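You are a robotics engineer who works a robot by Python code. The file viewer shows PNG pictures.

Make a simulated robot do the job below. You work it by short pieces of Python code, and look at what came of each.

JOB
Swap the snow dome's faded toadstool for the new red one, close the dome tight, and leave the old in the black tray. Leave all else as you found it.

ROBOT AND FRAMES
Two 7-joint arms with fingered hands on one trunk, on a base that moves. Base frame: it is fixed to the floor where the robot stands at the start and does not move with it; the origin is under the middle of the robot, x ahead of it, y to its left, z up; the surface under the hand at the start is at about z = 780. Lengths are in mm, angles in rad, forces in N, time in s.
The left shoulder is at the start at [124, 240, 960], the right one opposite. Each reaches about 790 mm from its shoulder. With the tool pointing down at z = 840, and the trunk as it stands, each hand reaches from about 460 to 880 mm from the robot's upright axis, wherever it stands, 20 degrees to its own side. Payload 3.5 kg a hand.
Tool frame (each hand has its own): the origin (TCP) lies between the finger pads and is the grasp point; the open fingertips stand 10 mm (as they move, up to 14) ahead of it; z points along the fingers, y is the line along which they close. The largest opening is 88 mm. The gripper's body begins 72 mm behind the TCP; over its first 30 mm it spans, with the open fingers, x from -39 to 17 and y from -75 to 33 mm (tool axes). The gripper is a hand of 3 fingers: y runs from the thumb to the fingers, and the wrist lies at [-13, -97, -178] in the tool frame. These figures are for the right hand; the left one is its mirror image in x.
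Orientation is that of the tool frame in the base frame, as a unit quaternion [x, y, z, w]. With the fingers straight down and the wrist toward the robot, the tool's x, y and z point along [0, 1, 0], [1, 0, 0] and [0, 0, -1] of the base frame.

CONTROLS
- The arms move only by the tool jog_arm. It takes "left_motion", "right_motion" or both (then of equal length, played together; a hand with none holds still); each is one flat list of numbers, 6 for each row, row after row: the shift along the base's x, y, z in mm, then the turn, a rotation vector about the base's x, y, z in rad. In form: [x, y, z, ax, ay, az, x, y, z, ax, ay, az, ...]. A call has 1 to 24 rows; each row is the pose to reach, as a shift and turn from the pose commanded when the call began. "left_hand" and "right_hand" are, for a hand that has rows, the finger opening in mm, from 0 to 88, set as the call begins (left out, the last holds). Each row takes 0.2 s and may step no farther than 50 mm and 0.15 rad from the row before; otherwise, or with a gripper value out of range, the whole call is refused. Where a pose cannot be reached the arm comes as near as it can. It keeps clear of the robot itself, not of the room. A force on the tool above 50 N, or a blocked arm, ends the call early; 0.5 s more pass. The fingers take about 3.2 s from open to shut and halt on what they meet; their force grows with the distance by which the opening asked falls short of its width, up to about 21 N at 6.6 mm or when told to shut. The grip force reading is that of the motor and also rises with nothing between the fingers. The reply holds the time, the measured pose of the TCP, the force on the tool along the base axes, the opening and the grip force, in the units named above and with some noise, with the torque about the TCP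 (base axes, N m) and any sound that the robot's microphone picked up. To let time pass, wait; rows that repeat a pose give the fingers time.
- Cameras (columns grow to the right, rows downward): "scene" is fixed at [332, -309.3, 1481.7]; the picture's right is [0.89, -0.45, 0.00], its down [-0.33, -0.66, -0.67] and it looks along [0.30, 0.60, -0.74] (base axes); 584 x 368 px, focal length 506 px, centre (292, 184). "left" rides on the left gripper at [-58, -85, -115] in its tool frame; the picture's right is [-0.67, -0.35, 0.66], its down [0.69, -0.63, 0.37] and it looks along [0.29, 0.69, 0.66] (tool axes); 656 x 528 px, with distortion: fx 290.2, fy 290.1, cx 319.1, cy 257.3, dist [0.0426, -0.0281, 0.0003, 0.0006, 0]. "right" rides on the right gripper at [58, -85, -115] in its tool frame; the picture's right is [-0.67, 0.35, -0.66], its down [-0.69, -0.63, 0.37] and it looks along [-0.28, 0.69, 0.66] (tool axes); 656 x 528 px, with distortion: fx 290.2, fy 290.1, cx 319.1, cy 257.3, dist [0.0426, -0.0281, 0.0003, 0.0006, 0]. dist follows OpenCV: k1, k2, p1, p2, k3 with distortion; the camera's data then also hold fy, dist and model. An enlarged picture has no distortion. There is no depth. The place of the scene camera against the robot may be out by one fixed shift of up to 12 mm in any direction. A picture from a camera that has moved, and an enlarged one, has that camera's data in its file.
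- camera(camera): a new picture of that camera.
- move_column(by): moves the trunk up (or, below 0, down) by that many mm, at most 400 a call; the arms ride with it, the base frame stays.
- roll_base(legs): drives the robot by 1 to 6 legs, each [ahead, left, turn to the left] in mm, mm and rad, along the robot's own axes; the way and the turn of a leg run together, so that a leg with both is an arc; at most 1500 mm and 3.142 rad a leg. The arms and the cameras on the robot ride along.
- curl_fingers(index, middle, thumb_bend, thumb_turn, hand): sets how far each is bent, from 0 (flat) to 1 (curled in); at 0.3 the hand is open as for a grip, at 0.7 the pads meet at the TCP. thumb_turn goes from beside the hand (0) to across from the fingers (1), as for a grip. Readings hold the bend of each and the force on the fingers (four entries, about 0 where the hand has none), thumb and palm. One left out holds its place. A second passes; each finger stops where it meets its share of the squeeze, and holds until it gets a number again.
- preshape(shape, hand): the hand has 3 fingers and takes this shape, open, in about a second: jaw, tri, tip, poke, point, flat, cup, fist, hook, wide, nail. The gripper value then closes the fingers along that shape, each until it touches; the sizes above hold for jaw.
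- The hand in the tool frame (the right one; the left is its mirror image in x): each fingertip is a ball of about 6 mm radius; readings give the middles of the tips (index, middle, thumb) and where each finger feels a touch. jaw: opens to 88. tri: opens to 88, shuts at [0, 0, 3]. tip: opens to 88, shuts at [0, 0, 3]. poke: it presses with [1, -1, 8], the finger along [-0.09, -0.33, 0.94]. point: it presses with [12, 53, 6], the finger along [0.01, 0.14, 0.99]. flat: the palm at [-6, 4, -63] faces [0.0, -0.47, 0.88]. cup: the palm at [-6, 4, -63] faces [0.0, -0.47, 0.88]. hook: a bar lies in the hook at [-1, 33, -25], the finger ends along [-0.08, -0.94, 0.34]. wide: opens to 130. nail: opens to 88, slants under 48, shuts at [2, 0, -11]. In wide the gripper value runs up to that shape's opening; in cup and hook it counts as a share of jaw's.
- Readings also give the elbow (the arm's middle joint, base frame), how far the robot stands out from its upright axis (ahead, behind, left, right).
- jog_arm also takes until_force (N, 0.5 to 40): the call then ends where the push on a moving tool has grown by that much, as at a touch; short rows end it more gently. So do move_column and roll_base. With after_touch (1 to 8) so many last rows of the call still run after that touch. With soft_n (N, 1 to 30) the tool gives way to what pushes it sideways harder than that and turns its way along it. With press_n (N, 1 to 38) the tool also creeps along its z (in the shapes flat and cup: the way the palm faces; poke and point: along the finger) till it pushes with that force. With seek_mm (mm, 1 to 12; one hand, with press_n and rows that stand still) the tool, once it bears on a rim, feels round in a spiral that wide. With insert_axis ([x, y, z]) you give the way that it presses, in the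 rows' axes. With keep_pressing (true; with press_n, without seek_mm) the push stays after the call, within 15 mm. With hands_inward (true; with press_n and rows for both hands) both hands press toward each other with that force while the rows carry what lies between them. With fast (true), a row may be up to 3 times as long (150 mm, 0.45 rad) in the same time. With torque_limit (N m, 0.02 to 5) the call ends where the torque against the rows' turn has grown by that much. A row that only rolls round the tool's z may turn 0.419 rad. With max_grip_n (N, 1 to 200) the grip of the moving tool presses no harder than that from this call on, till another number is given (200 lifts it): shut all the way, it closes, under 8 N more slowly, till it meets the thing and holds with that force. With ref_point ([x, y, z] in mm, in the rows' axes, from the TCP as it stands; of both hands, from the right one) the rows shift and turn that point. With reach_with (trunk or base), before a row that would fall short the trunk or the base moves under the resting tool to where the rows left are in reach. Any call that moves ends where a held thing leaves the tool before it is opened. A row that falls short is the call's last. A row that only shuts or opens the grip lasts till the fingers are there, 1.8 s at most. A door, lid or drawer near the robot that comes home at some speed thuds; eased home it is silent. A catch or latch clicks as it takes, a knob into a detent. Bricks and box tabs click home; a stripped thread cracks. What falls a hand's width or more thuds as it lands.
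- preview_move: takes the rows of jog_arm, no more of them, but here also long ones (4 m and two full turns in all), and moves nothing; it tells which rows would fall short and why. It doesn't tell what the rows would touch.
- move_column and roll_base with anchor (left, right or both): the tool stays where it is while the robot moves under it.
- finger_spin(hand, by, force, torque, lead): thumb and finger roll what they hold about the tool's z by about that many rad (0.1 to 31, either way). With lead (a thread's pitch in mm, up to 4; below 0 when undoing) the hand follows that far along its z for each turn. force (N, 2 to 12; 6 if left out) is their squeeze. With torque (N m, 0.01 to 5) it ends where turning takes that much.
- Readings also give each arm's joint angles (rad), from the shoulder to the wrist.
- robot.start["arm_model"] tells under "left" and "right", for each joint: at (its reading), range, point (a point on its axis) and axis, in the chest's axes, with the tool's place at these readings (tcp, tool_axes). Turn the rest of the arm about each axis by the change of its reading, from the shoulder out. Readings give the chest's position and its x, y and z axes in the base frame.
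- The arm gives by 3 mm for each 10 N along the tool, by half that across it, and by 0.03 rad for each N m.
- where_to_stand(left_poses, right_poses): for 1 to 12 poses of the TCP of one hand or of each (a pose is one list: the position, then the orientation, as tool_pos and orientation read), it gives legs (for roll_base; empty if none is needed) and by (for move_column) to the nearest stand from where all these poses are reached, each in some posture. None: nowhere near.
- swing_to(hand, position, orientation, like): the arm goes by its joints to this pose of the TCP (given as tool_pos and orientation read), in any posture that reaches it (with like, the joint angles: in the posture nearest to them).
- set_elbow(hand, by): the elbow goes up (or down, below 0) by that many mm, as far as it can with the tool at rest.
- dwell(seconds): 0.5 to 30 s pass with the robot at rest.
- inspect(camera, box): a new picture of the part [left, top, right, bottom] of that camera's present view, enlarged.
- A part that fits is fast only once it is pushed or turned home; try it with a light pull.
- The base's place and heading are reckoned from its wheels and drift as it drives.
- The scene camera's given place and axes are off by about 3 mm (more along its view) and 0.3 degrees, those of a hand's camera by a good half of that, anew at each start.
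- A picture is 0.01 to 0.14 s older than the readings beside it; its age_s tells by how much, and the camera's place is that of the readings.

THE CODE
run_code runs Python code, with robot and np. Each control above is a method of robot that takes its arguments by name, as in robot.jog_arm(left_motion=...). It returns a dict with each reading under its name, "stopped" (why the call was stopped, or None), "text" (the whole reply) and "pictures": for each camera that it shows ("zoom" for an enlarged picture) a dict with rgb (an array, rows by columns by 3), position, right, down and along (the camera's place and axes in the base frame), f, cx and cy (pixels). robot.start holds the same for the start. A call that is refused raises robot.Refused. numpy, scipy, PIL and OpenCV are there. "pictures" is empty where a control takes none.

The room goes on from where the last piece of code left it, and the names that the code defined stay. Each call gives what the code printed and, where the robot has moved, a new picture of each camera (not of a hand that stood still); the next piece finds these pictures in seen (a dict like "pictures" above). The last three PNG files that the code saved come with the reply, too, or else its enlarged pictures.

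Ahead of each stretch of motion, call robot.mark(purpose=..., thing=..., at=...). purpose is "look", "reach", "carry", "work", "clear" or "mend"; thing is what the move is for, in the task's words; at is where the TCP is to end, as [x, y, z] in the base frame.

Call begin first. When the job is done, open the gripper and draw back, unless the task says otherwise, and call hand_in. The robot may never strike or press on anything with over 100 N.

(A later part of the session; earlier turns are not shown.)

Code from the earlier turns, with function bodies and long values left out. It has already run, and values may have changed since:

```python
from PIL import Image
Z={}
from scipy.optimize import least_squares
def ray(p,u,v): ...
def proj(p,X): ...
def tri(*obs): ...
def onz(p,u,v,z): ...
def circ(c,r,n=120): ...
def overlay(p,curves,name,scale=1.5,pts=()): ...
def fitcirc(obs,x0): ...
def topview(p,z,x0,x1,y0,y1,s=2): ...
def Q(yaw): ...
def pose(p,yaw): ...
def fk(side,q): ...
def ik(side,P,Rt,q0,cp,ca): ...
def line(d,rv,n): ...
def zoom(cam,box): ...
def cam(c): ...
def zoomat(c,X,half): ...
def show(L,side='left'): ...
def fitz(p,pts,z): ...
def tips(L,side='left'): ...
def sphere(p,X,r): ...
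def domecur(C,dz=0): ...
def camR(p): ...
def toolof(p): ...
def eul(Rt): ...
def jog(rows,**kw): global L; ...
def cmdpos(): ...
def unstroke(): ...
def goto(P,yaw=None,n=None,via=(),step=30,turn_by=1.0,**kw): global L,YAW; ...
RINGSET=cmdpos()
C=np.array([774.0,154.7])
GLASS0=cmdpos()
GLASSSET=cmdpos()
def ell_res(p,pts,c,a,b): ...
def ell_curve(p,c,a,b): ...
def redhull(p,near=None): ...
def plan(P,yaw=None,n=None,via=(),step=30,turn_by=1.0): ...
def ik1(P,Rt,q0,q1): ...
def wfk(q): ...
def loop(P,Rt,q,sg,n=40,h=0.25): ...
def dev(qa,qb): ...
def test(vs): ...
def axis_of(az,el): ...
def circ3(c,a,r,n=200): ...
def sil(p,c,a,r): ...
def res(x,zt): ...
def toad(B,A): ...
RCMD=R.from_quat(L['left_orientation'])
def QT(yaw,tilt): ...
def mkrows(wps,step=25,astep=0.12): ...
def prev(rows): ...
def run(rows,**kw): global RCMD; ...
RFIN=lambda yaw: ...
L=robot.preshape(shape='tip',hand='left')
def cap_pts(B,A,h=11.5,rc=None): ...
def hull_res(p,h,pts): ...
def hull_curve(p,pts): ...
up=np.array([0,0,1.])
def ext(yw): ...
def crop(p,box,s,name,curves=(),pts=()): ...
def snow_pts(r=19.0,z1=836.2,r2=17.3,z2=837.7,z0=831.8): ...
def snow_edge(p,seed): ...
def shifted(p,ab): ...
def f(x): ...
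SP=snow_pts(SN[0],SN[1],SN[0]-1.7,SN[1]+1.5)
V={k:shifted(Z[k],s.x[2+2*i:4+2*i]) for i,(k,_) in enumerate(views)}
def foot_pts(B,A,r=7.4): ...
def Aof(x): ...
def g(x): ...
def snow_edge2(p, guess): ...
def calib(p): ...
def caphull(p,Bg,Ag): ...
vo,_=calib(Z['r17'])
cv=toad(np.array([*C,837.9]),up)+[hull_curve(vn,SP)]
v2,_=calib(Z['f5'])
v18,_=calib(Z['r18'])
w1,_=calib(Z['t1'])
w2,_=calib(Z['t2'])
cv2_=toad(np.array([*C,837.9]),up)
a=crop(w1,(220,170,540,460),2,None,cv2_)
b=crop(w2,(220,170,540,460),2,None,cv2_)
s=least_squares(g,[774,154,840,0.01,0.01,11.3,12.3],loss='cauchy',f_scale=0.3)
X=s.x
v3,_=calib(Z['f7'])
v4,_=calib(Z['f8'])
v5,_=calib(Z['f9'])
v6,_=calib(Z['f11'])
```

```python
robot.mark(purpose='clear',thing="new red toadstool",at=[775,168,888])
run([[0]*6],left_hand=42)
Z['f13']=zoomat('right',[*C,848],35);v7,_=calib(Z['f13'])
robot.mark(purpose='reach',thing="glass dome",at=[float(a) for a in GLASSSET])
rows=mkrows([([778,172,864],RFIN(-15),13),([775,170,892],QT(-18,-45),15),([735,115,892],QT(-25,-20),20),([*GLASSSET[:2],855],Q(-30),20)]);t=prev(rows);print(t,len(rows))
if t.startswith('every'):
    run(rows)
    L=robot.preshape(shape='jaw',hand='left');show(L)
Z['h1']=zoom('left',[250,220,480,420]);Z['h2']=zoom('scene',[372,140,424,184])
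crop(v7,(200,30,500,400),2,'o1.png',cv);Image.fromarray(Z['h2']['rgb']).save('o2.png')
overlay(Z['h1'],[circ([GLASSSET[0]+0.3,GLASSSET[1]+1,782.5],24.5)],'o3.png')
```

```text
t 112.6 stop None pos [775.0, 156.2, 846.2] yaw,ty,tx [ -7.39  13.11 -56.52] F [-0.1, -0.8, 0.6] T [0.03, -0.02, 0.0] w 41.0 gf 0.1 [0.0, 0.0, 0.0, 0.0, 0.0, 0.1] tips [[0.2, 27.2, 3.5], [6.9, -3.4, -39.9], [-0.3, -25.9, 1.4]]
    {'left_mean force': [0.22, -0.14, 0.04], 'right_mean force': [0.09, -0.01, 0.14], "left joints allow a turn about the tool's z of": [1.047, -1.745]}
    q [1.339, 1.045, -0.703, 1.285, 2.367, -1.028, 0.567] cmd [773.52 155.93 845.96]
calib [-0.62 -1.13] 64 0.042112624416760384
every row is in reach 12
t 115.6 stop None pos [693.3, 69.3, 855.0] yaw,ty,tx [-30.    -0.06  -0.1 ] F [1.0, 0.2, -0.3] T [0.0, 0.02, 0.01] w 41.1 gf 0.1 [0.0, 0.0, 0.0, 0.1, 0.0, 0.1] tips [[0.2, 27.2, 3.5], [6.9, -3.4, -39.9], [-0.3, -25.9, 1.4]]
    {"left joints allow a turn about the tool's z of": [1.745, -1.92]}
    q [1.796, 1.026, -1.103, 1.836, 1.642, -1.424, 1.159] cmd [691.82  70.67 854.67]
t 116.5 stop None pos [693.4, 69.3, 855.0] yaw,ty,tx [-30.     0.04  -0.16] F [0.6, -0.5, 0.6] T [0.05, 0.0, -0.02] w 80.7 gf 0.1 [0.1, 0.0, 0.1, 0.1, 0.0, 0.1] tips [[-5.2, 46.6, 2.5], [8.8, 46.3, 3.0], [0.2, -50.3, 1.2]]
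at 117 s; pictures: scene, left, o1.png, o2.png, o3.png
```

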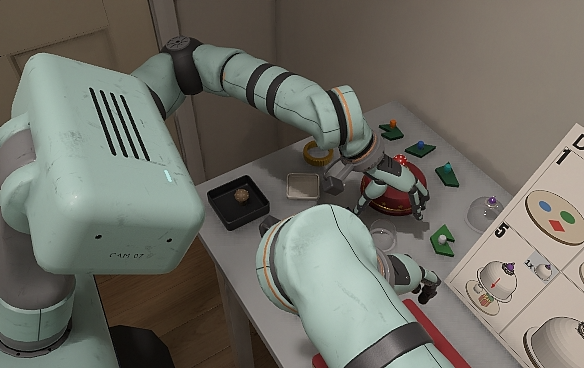

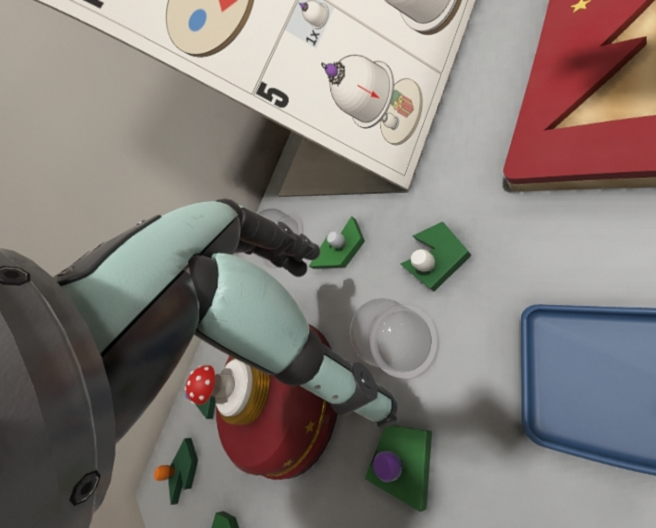

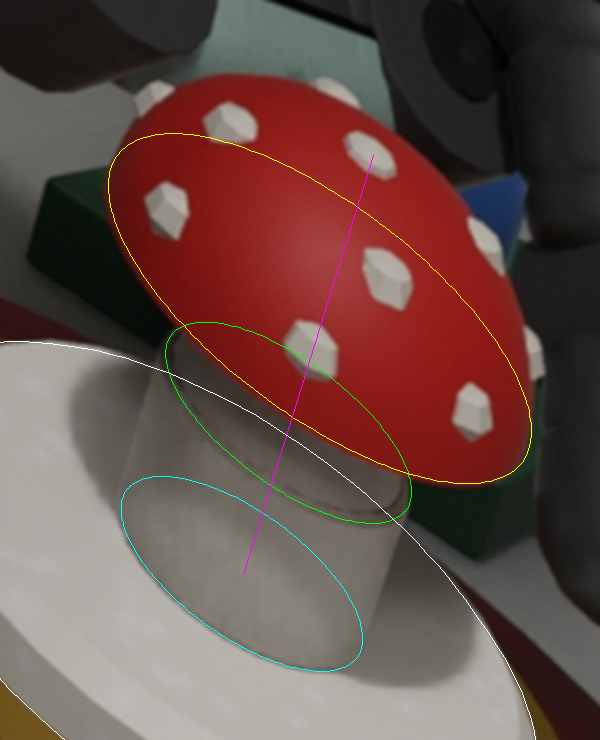

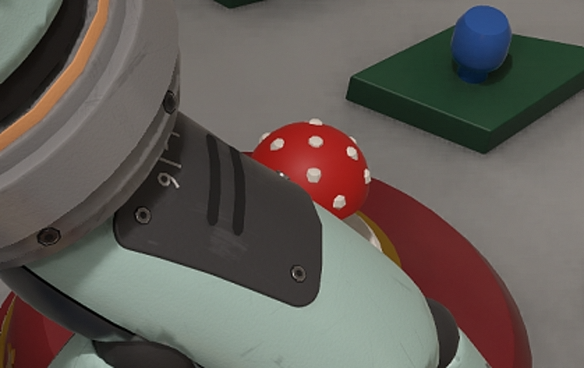

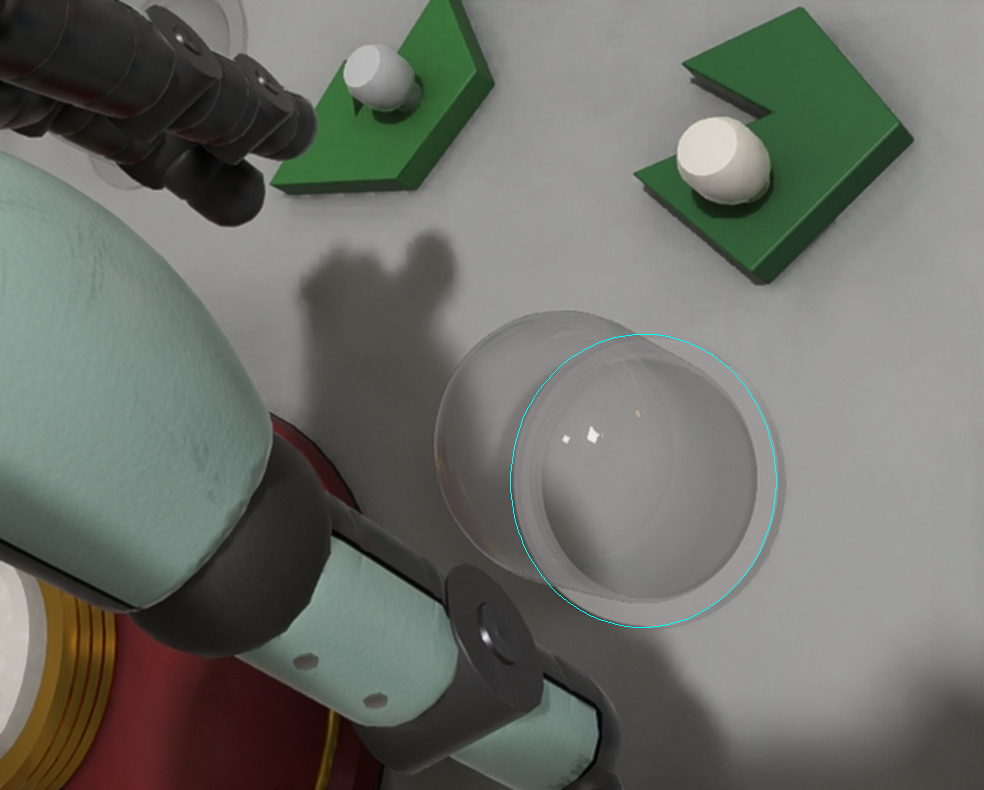

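```python
run(mkrows([(GLASSSET+[0,0,8],Q(-30),12),(GLASSSET+[0,0,0.3],Q(-30),4)]),left_hand=56)
run([[0]*6]*3,left_hand=28,max_grip_n=9)
Z['h3']=zoom('left',[250,220,450,400])
if L['left_finger forces'][4]>1.5 and 30<L['left_grip_width']<44:
    robot.mark(purpose='carry',thing="glass dome",at=[773.7,153.7,850.4])
    rows=mkrows([(GLASSSET+[0,0,6],Q(-30)),([*GLASSSET[:2],845],Q(-30),16),([708,88,885],Q(-30),22),([740,120,902],Q(-30),22),([*GLASS0[:2],900],Q(-30),18),([*GLASS0[:2],862],Q(-30),10)])
    t=prev(rows);print(t)
    if t.startswith('every'): run(rows)
Z['h4']=zoom('left',[250,220,450,400]);Z['h5']=zoomat('right',[*C,835],50)
Image.fromarray(np.hstack([Z['g3']['rgb'],Z['h4']['rgb']])).save('o1.png');Image.fromarray(np.hstack([Z['r14']['rgb'],Z['h5']['rgb']])).save('o2.png')
```

```text
t 118.1 stop None pos [692.1, 70.5, 800.2] yaw,ty,tx [-30.     0.04  -0.16] F [0.6, -0.1, -0.7] T [0.01, 0.04, 0.01] w 55.3 gf 0.1 [0.0, 0.0, 0.0, 0.0, 0.0, 0.0] tips [[-5.6, 32.8, 3.6], [8.3, 34.7, 3.1], [-0.5, -34.0, 2.8]]
    {"left joints allow a turn about the tool's z of": [2.094, -2.094]}
    q [1.703, 1.012, -1.154, 1.861, 1.492, -1.326, 1.169] cmd [691.52  71.07 800.16]
t 119.5 stop None pos [692.1, 70.3, 800.4] yaw,ty,tx [-30.     0.04  -0.16] F [0.0, -0.1, 0.1] T [0.03, 0.0, -0.02] w 34.6 gf 9.0 [5.8, 2.1, 0.0, 0.1, 7.6, 0.0] tips [[-4.8, 24.5, 3.8], [9.3, 22.7, 3.1], [0.1, -24.8, 2.9]]
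    {'left_mean force': [-0.1, -0.09, 0.05], 'left_touch': [[-4.6, 19.8, 2.9], [7.9, 19.0, 3.0], [-0.4, -21.7, 3.0]], 'right_mean force': [0.33, 0.05, -0.01], "left joints allow a turn about the tool's z of": [2.094, -2.094]}
    q [1.703, 1.011, -1.154, 1.862, 1.491, -1.326, 1.169] cmd [691.21  70.53 799.93]
every row is in reach
t 123.4 stop None pos [774.5, 153.9, 862.8] yaw,ty,tx [-30.     0.04  -0.16] F [0.2, 0.6, -0.6] T [-0.03, 0.0, -0.01] w 35.0 gf 9.0 [6.0, 2.4, 0.1, 0.1, 8.1, 0.0] tips [[-4.8, 24.5, 3.8], [9.3, 22.7, 3.1], [0.3, -25.2, 2.3]]
    {'left_touch': [[-3.9, 20.0, 4.6], [7.9, 19.1, 2.7], [-0.1, -21.3, 1.8]], "left joints allow a turn about the tool's z of": [1.222, -2.269]}
    q [1.742, 1.066, -1.028, 1.494, 1.77, -1.342, 0.702] cmd [773.74 153.4  862.07]
at 123 s; pictures: scene, left, o1.png, o2.png
```

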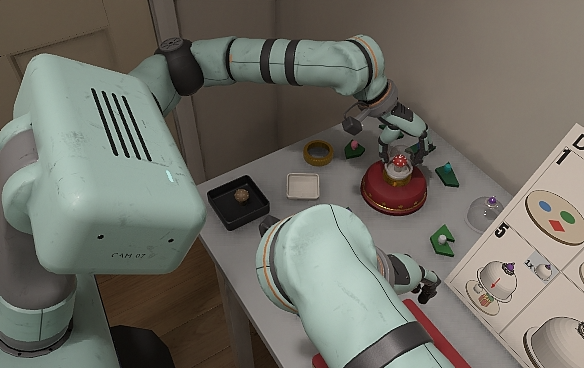

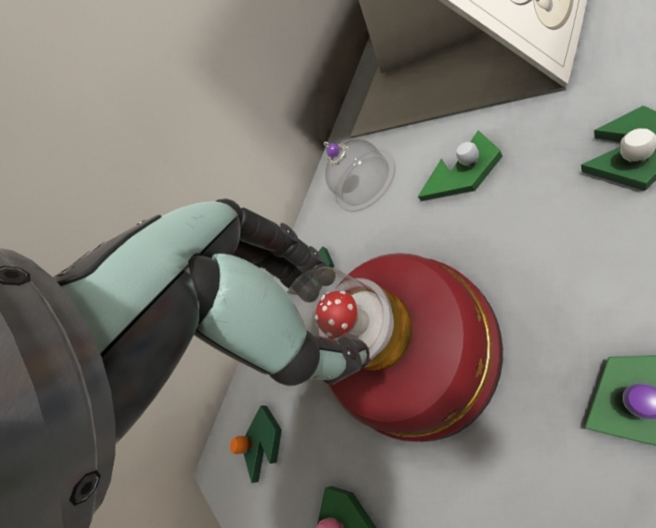

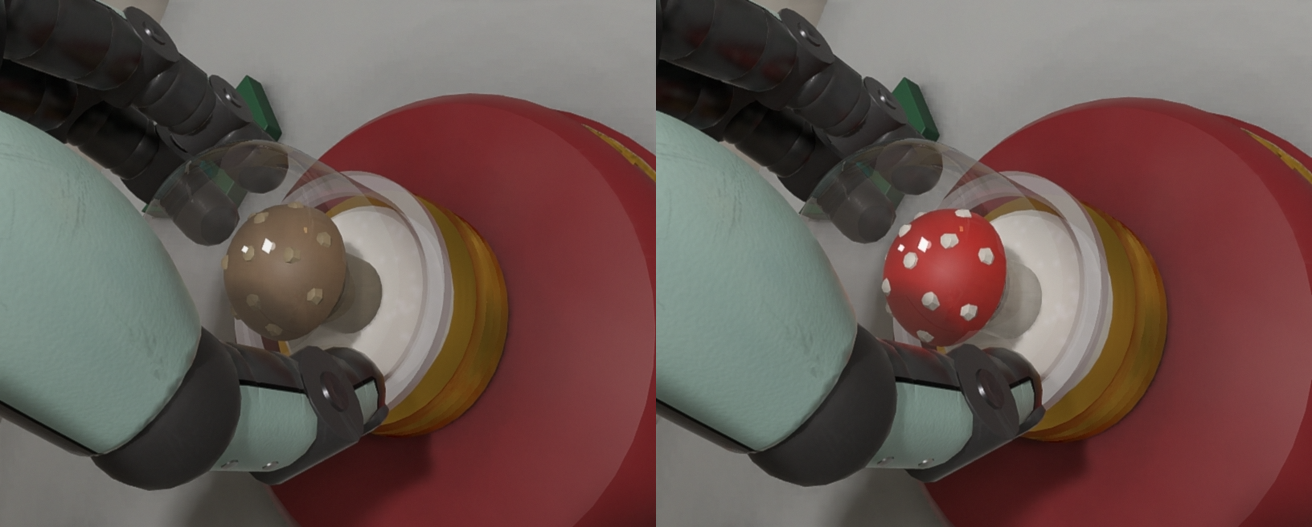

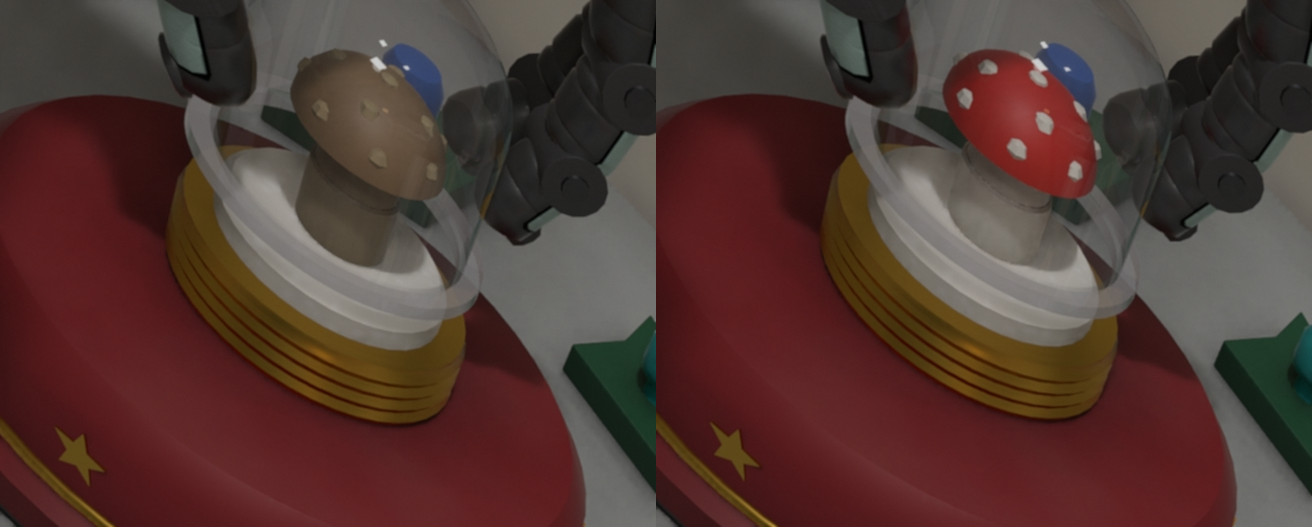

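```python
run([[-0.3,0.3,-z,0,0,0] for z in (3,5,7,9,10.5,12,13.5,15)],until_force=2.5)
Z['h6']=zoom('left',[250,220,450,400])
if L['stopped'] and L['left_tool_pos'][2]<852.5:
    robot.mark(purpose='clear',thing="glass dome",at=[773.5,153.8,895])
    run([[0]*6],left_hand=68)
Z['h7']=zoom('left',[250,220,450,400]);Z['h8']=zoomat('right',[*C,835],50)
Image.fromarray(np.hstack([Z['g1']['rgb'],Z['h7']['rgb']])).save('o1.png');Image.fromarray(np.hstack([Z['r13']['rgb'],Z['h8']['rgb']])).save('o2.png')
```

```text
t 125.6 stop stopped in row 8 (left hand): the force on the tool changed by as much as was asked; the commanded pose now lies on the row's line, as far along as the tool got pos [774.3, 153.5, 850.0] yaw,ty,tx [-30.     0.04  -0.16] F [1.4, 0.8, 0.2] T [0.01, -0.01, -0.01] w 35.4 gf 8.9 [5.9, 2.7, 0.0, 0.1, 8.1, 0.0] tips [[-4.3, 22.9, 3.6], [9.3, 22.7, 3.1], [-0.1, -24.8, 2.6]]
    {'left_touch': [[-4.3, 20.3, 3.1], [7.3, 18.2, 2.4], [0.2, -20.8, 2.2]], "left joints allow a turn about the tool's z of": [1.222, -2.269], 'stopped in row 8 (left hand)': "the force on the tool changed by as much as was asked; the commanded pose now lies on the row's line, as far along as the tool got"}
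    q [1.719, 1.061, -1.031, 1.501, 1.744, -1.319, 0.7] cmd [773.51 153.62 849.43]
t 126.9 stop None pos [774.0, 153.2, 850.0] yaw,ty,tx [-30.     0.04  -0.16] F [-0.2, 0.1, 0.5] T [0.0, -0.03, 0.0] w 69.3 gf 0.0 [0.1, 0.0, 0.0, 0.1, 0.0, 0.0] tips [[-4.4, 40.0, 2.7], [8.6, 39.5, 3.2], [0.9, -41.3, 4.0]]
    {'left_mean force': [0.41, 0.41, 0.19], 'right_mean force': [0.05, 0.06, 0.16], "left joints allow a turn about the tool's z of": [1.222, -2.269]}
    q [1.719, 1.061, -1.031, 1.501, 1.744, -1.319, 0.702] cmd [773.79 153.79 849.63]
at 127 s; pictures: scene, left, o1.png, o2.png
```

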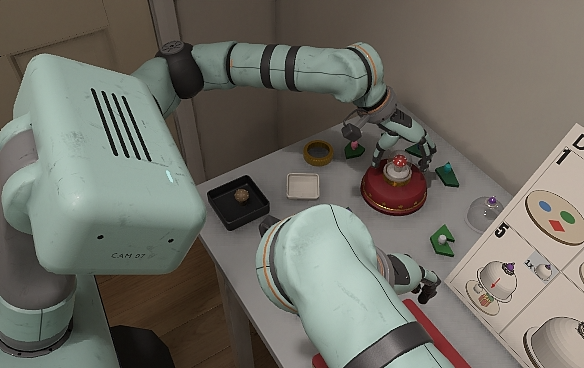

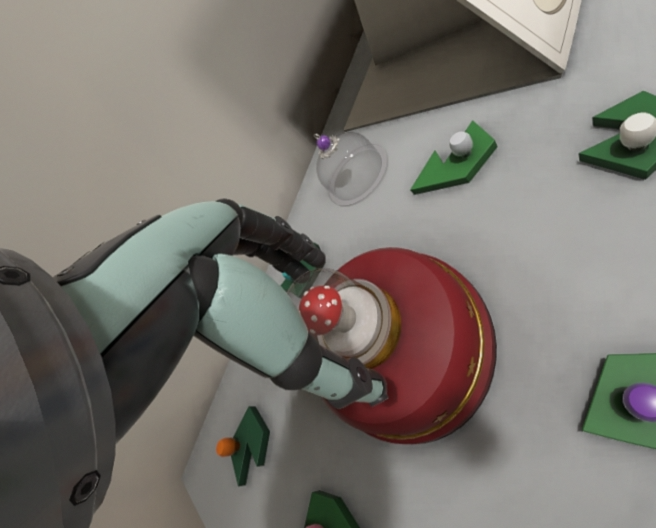

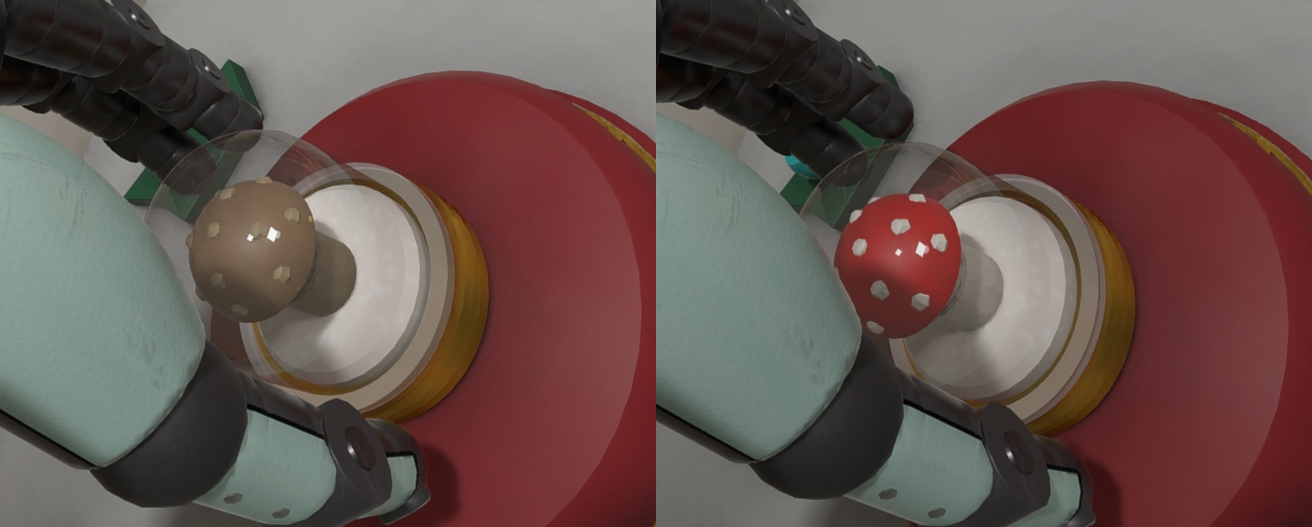

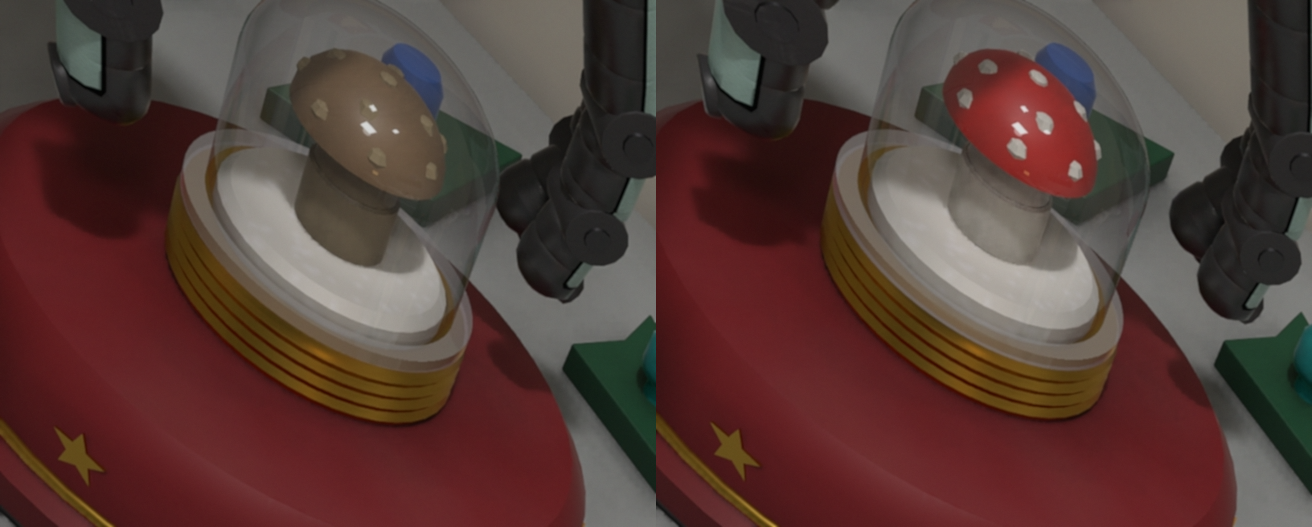

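```python
RG=RINGSET+[0,0,0.4]
w=[([773.7,154,893],Q(-30),15),([755,190,898],Q(-18),22),([712,262,870],Q(8),24),([*RG[:2],825],Q(20),22),(RG+[0,0,6],Q(20),14),(RG,Q(20),3)]
rows=mkrows(w);p=cmdpos()
ex=[[*(np.array(P)-p),*(Rw*RCMD.inv()).as_rotvec()] for P,Rw in (([700,285,870],Q(20)),([774,155,900],Q(70)),([774,155,834],Q(70)),([774,155,834],Q(0)),([774,155,834],Q(-80)))]
t=prev(rows+ex);print(t,len(rows))
if t.startswith('every'):
    robot.mark(purpose='reach',thing="snow dome's gold ring",at=[float(a) for a in RG])
    run(rows,max_grip_n=200)
    Z['k1']=zoom('left',[200,170,520,440]);Image.fromarray(np.hstack([Z['b2']['rgb'],Z['k1']['rgb']])).save('o1.png')
```

```text
every row is in reach 16
t 130.4 stop None pos [694.0, 294.2, 791.6] yaw,ty,tx [20.11  0.29 -0.22] F [0.4, -0.2, 0.5] T [-0.01, 0.03, 0.03] w 69.4 gf 0.0 [0.0, 0.0, 0.0, 0.0, 0.0, 0.1] tips [[-4.4, 40.0, 2.7], [8.6, 39.5, 3.2], [0.9, -41.3, 4.0]]
    {"left joints allow a turn about the tool's z of": [2.443, -0.873]}
    q [1.618, 1.443, -1.211, 1.974, 1.464, -1.548, 1.847] cmd [695.42 294.15 792.71]
at 130 s; pictures: scene, left, o1.png
```

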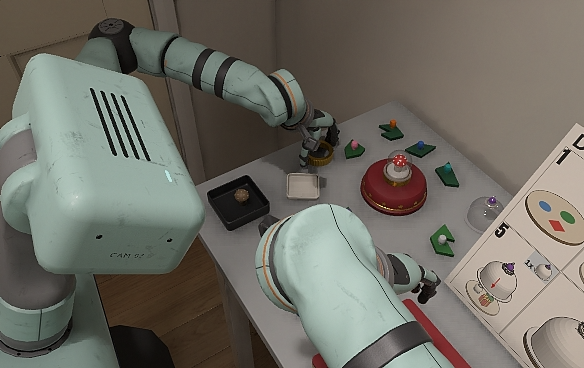

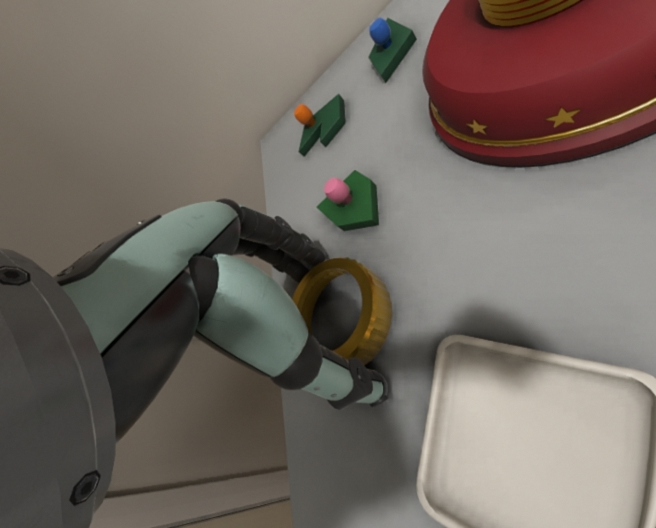

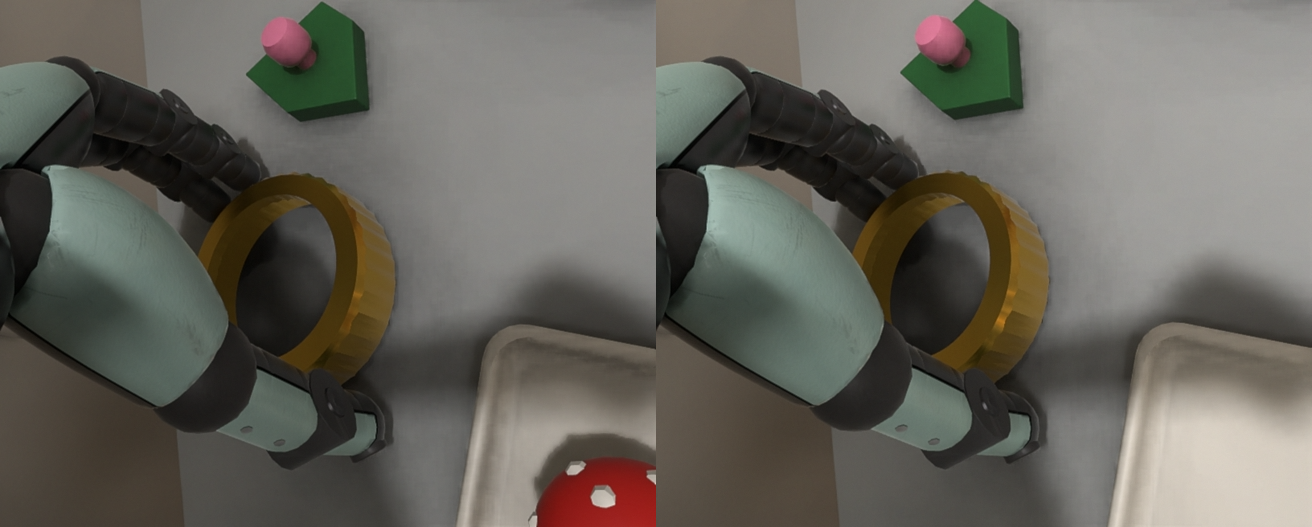

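```python
run([[0.2,0.2,0.3,0,0,0]]*4,left_hand=45)
if L['left_finger forces'][4]>3 and L['left_grip_width']>46:
    robot.mark(purpose='carry',thing="snow dome's gold ring",at=[774.4,154.4,840])
    rows=mkrows([(RG+[0,0,6],Q(20)),([*RG[:2],830],Q(20),17),([710,270,880],Q(38),22),([745,208,903],Q(57),22),([774.4,154.4,902],Q(70),16)])
    t=prev(rows);print(t)
    if t.startswith('every'): run(rows)
Z['k2']=zoom('left',[250,220,450,400]);Z['k3']=zoom('scene',[345,130,445,210])
Image.fromarray(np.hstack([Z['a11']['rgb'],Z['k2']['rgb']])).save('o1.png');Image.fromarray(np.hstack([Z['s11']['rgb'],Z['k3']['rgb']])).save('o2.png')
```

```text
t 132.3 stop None pos [695.7, 295.1, 792.9] yaw,ty,tx [20.11  0.29 -0.22] F [0.5, -0.2, 0.3] T [0.01, 0.04, -0.01] w 49.7 gf 14.6 [8.4, 4.5, 0.1, 0.0, 13.1, 0.0] tips [[-5.4, 30.7, 3.2], [10.4, 30.2, 3.2], [0.0, -33.4, 1.9]]
    {'left_mean force': [-0.36, -0.04, 0.1], 'left_touch': [[-4.6, 27.0, 3.3], [8.8, 26.1, 2.5], [0.1, -28.9, 2.0]], 'right_mean force': [0.06, -0.04, -0.16], "left joints allow a turn about the tool's z of": [2.443, -0.873]}
    q [1.618, 1.443, -1.211, 1.97, 1.464, -1.545, 1.841] cmd [695.42 294.4  792.49]
every row is in reach
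t 135.8 stop None pos [775.6, 153.6, 902.1] yaw,ty,tx [69.96 -0.04  0.23] F [-0.7, 0.6, -1.2] T [-0.01, -0.03, 0.01] w 49.7 gf 15.6 [10.6, 5.2, 0.0, 0.0, 15.9, 0.0] tips [[-4.7, 29.3, 4.0], [10.4, 30.2, 3.2], [2.0, -32.8, 3.1]]
    {'left_touch': [[-5.0, 26.7, 4.4], [8.7, 26.2, 3.4], [-0.7, -28.6, 1.9]], "left joints allow a turn about the tool's z of": [2.967, -0.349]}
    q [2.218, 0.682, -1.599, 1.075, 2.229, -2.335, 2.843] cmd [774.69 154.3  902.4 ]
at 136 s; pictures: scene, left, o1.png, o2.png
```

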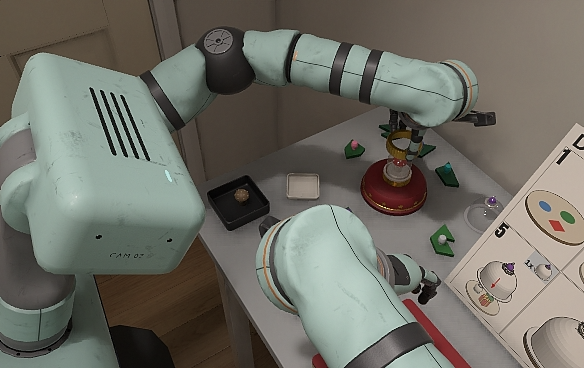

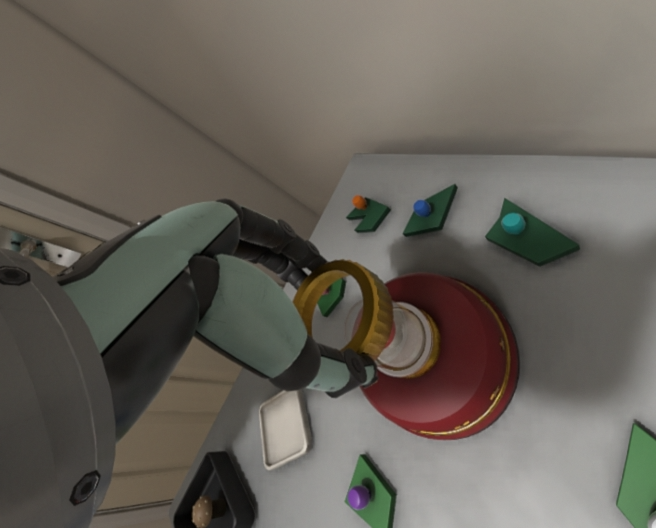

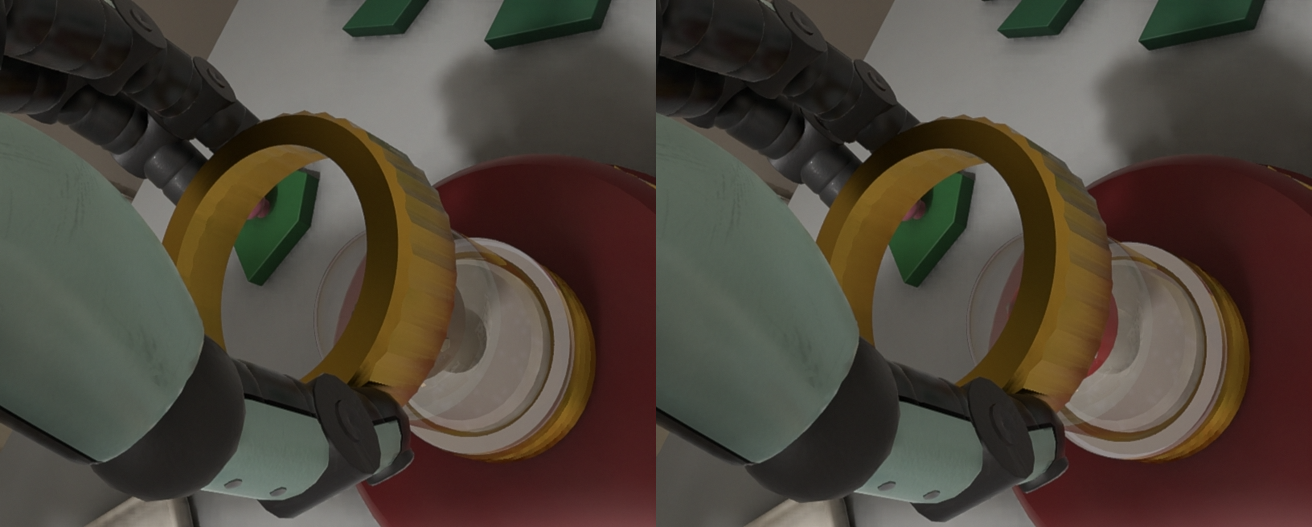

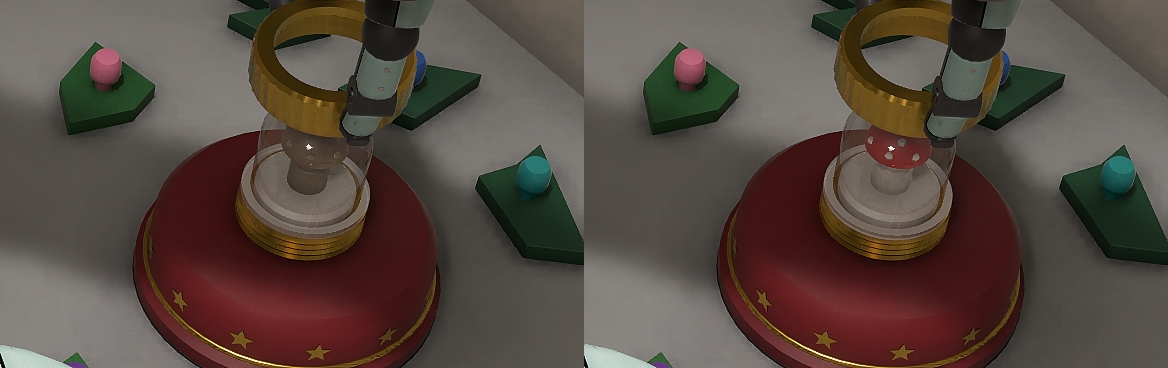

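```python
run([[-0.4,0.6,-z,0,0,0] for z in (12,22,30)])
run([[0,0,-z,0,0,0] for z in (5,10,15,20,24,27,29,31,32.5,34,35.5,37)],until_force=4)
Z['k4']=zoom('left',[250,220,450,400]);Z['k5']=zoomat('right',[*C,820],65);Z['k6']=zoom('scene',[345,140,445,220])
Image.fromarray(np.hstack([Z['a10']['rgb'],Z['k4']['rgb']])).save('o1.png');Image.fromarray(np.hstack([Z['r9']['rgb'],Z['k5']['rgb']])).save('o2.png');Image.fromarray(np.hstack([Z['s9']['rgb'],Z['k6']['rgb']])).save('o3.png')
```

```text
t 137.0 stop None pos [774.8, 155.3, 872.1] yaw,ty,tx [69.96 -0.06  0.34] F [-0.6, -0.4, -0.6] T [0.01, 0.0, -0.01] w 49.7 gf 14.6 [9.8, 4.8, 0.1, 0.0, 14.7, 0.0] tips [[-5.6, 30.0, 3.7], [10.4, 30.2, 3.2], [-0.5, -32.9, 2.4]]
    {'left_touch': [[-5.1, 26.8, 3.9], [8.4, 25.7, 3.4], [-0.1, -28.7, 2.0]], "left joints allow a turn about the tool's z of": [2.967, -0.349]}
    q [2.171, 0.689, -1.602, 1.117, 2.175, -2.281, 2.854] cmd [773.56 154.94 872.38]
t 140.1 stop stopped in row 12 (left hand): the force on the tool changed by as much as was asked; the commanded pose now lies on the row's line, as far along as the tool got pos [774.5, 155.0, 838.6] yaw,ty,tx [69.85 -0.04  0.23] F [1.2, -1.0, -0.4] T [-0.04, 0.01, -0.02] w 49.0 gf 17.4 [11.0, 5.6, 0.0, 0.1, 17.4, 0.1] tips [[-5.7, 30.6, 2.4], [9.1, 30.4, 2.5], [-1.0, -33.2, 2.9]]
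    {'left_touch': [[-5.7, 28.1, 2.2], [7.6, 25.8, 2.5], [-1.0, -29.0, 2.3]], "left joints allow a turn about the tool's z of": [2.967, -0.524], 'stopped in row 12 (left hand)': "the force on the tool changed by as much as was asked; the commanded pose now lies on the row's line, as far along as the tool got"}
    q [2.114, 0.686, -1.609, 1.15, 2.108, -2.217, 2.861] cmd [774.  154.9 837.9]
at 140 s; pictures: scene, left, o1.png, o2.png, o3.png
```

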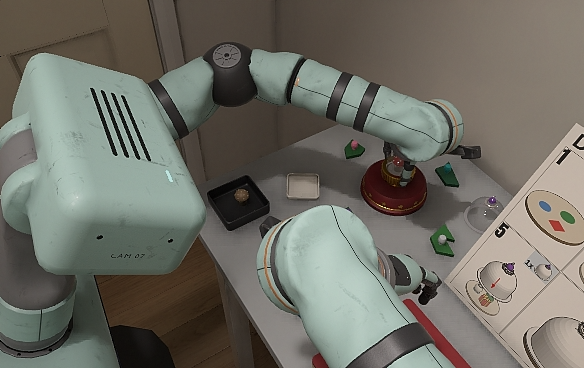

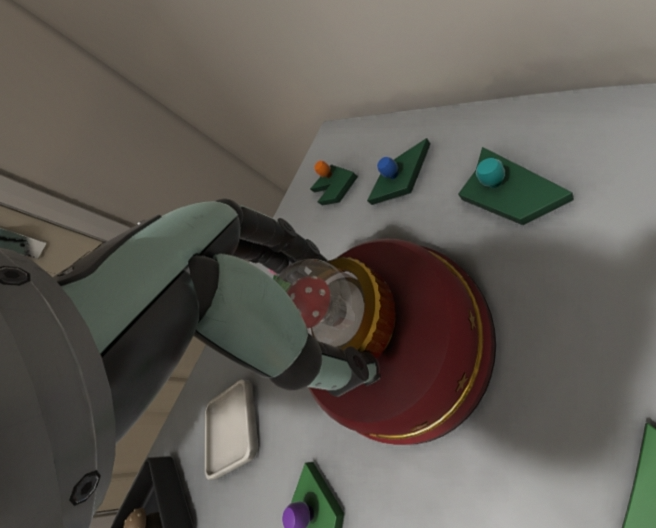

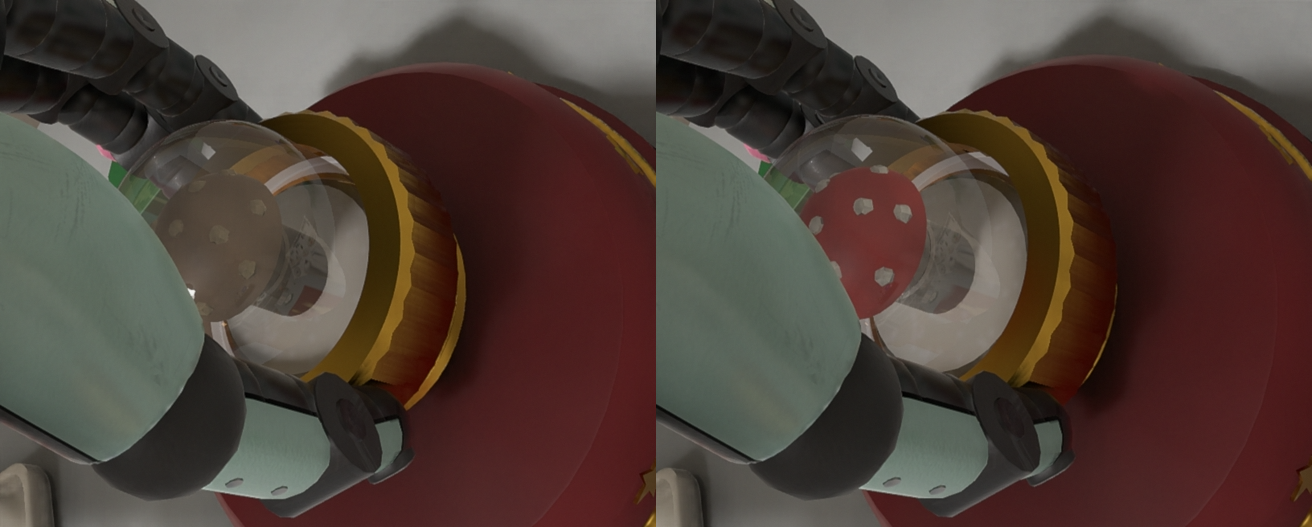

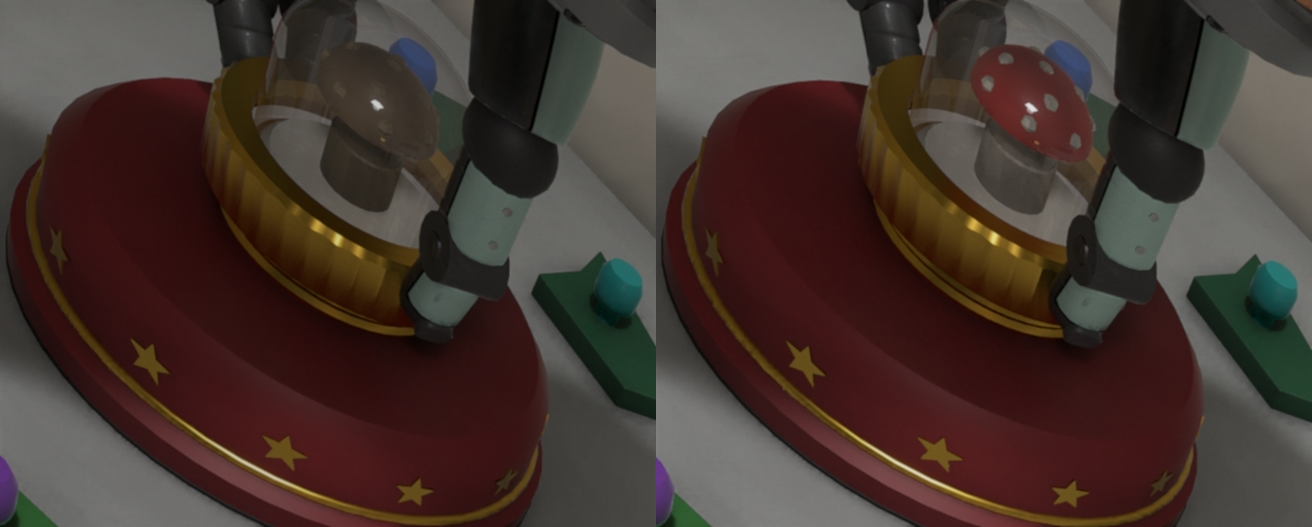

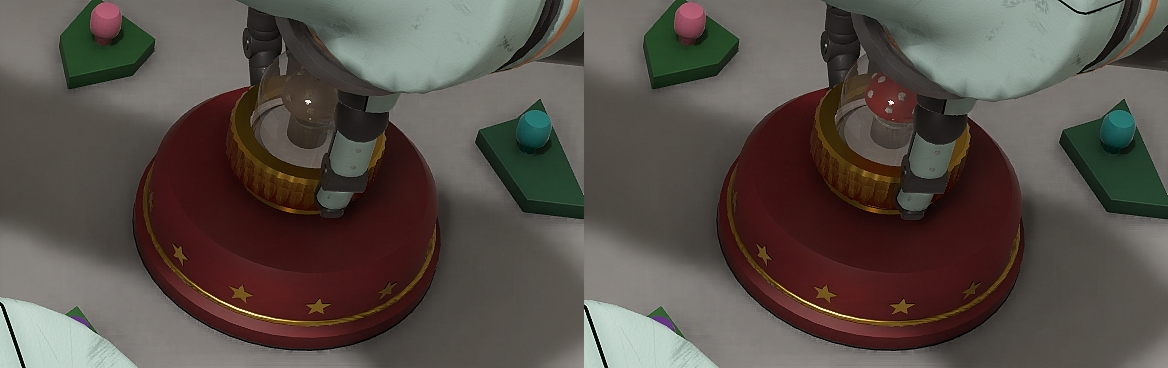

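```python
robot.mark(purpose='work',thing="snow dome's gold ring (screw tight)",at=[774,155,835.5])
def cw(dx,dy,dz,push,tl,n=11,ang=150):
    run([[dx*i/n,dy*i/n,-push-dz*i/n,0,0,np.radians(-ang*i/n)] for i in range(1,n+1)],torque_limit=tl)
cw(0.2,0.0,1.25,0.9,0.25,n=13)
Z['k7']=zoomat('right',[*C,820],65);Z['k8']=zoom('scene',[345,140,445,220])
Image.fromarray(np.hstack([Z['k5']['rgb'],Z['k7']['rgb']])).save('o2.png');Image.fromarray(np.hstack([Z['k6']['rgb'],Z['k8']['rgb']])).save('o3.png')
```

```text
t 143.0 stop None pos [773.3, 154.2, 836.6] yaw,ty,tx [-80.13  -0.24  -0.09] F [2.3, -2.8, 1.6] T [-0.01, 0.01, 0.03] w 50.2 gf 15.7 [10.7, 7.7, 0.0, 0.0, 14.6, 0.1] tips [[-5.6, 31.9, 2.8], [8.7, 31.1, 3.1], [0.6, -32.4, 3.2]]
    {'left_touch': [[-5.0, 29.0, 3.6], [7.8, 28.5, 2.6], [0.9, -28.3, 2.9]], "left joints allow a turn about the tool's z of": [0.349, -3.142]}
    q [1.682, 0.867, -0.855, 1.025, 2.339, -1.67, -0.407] cmd [774.47 154.95 836.  ]
at 143 s; pictures: scene, left, o2.png, o3.png
```

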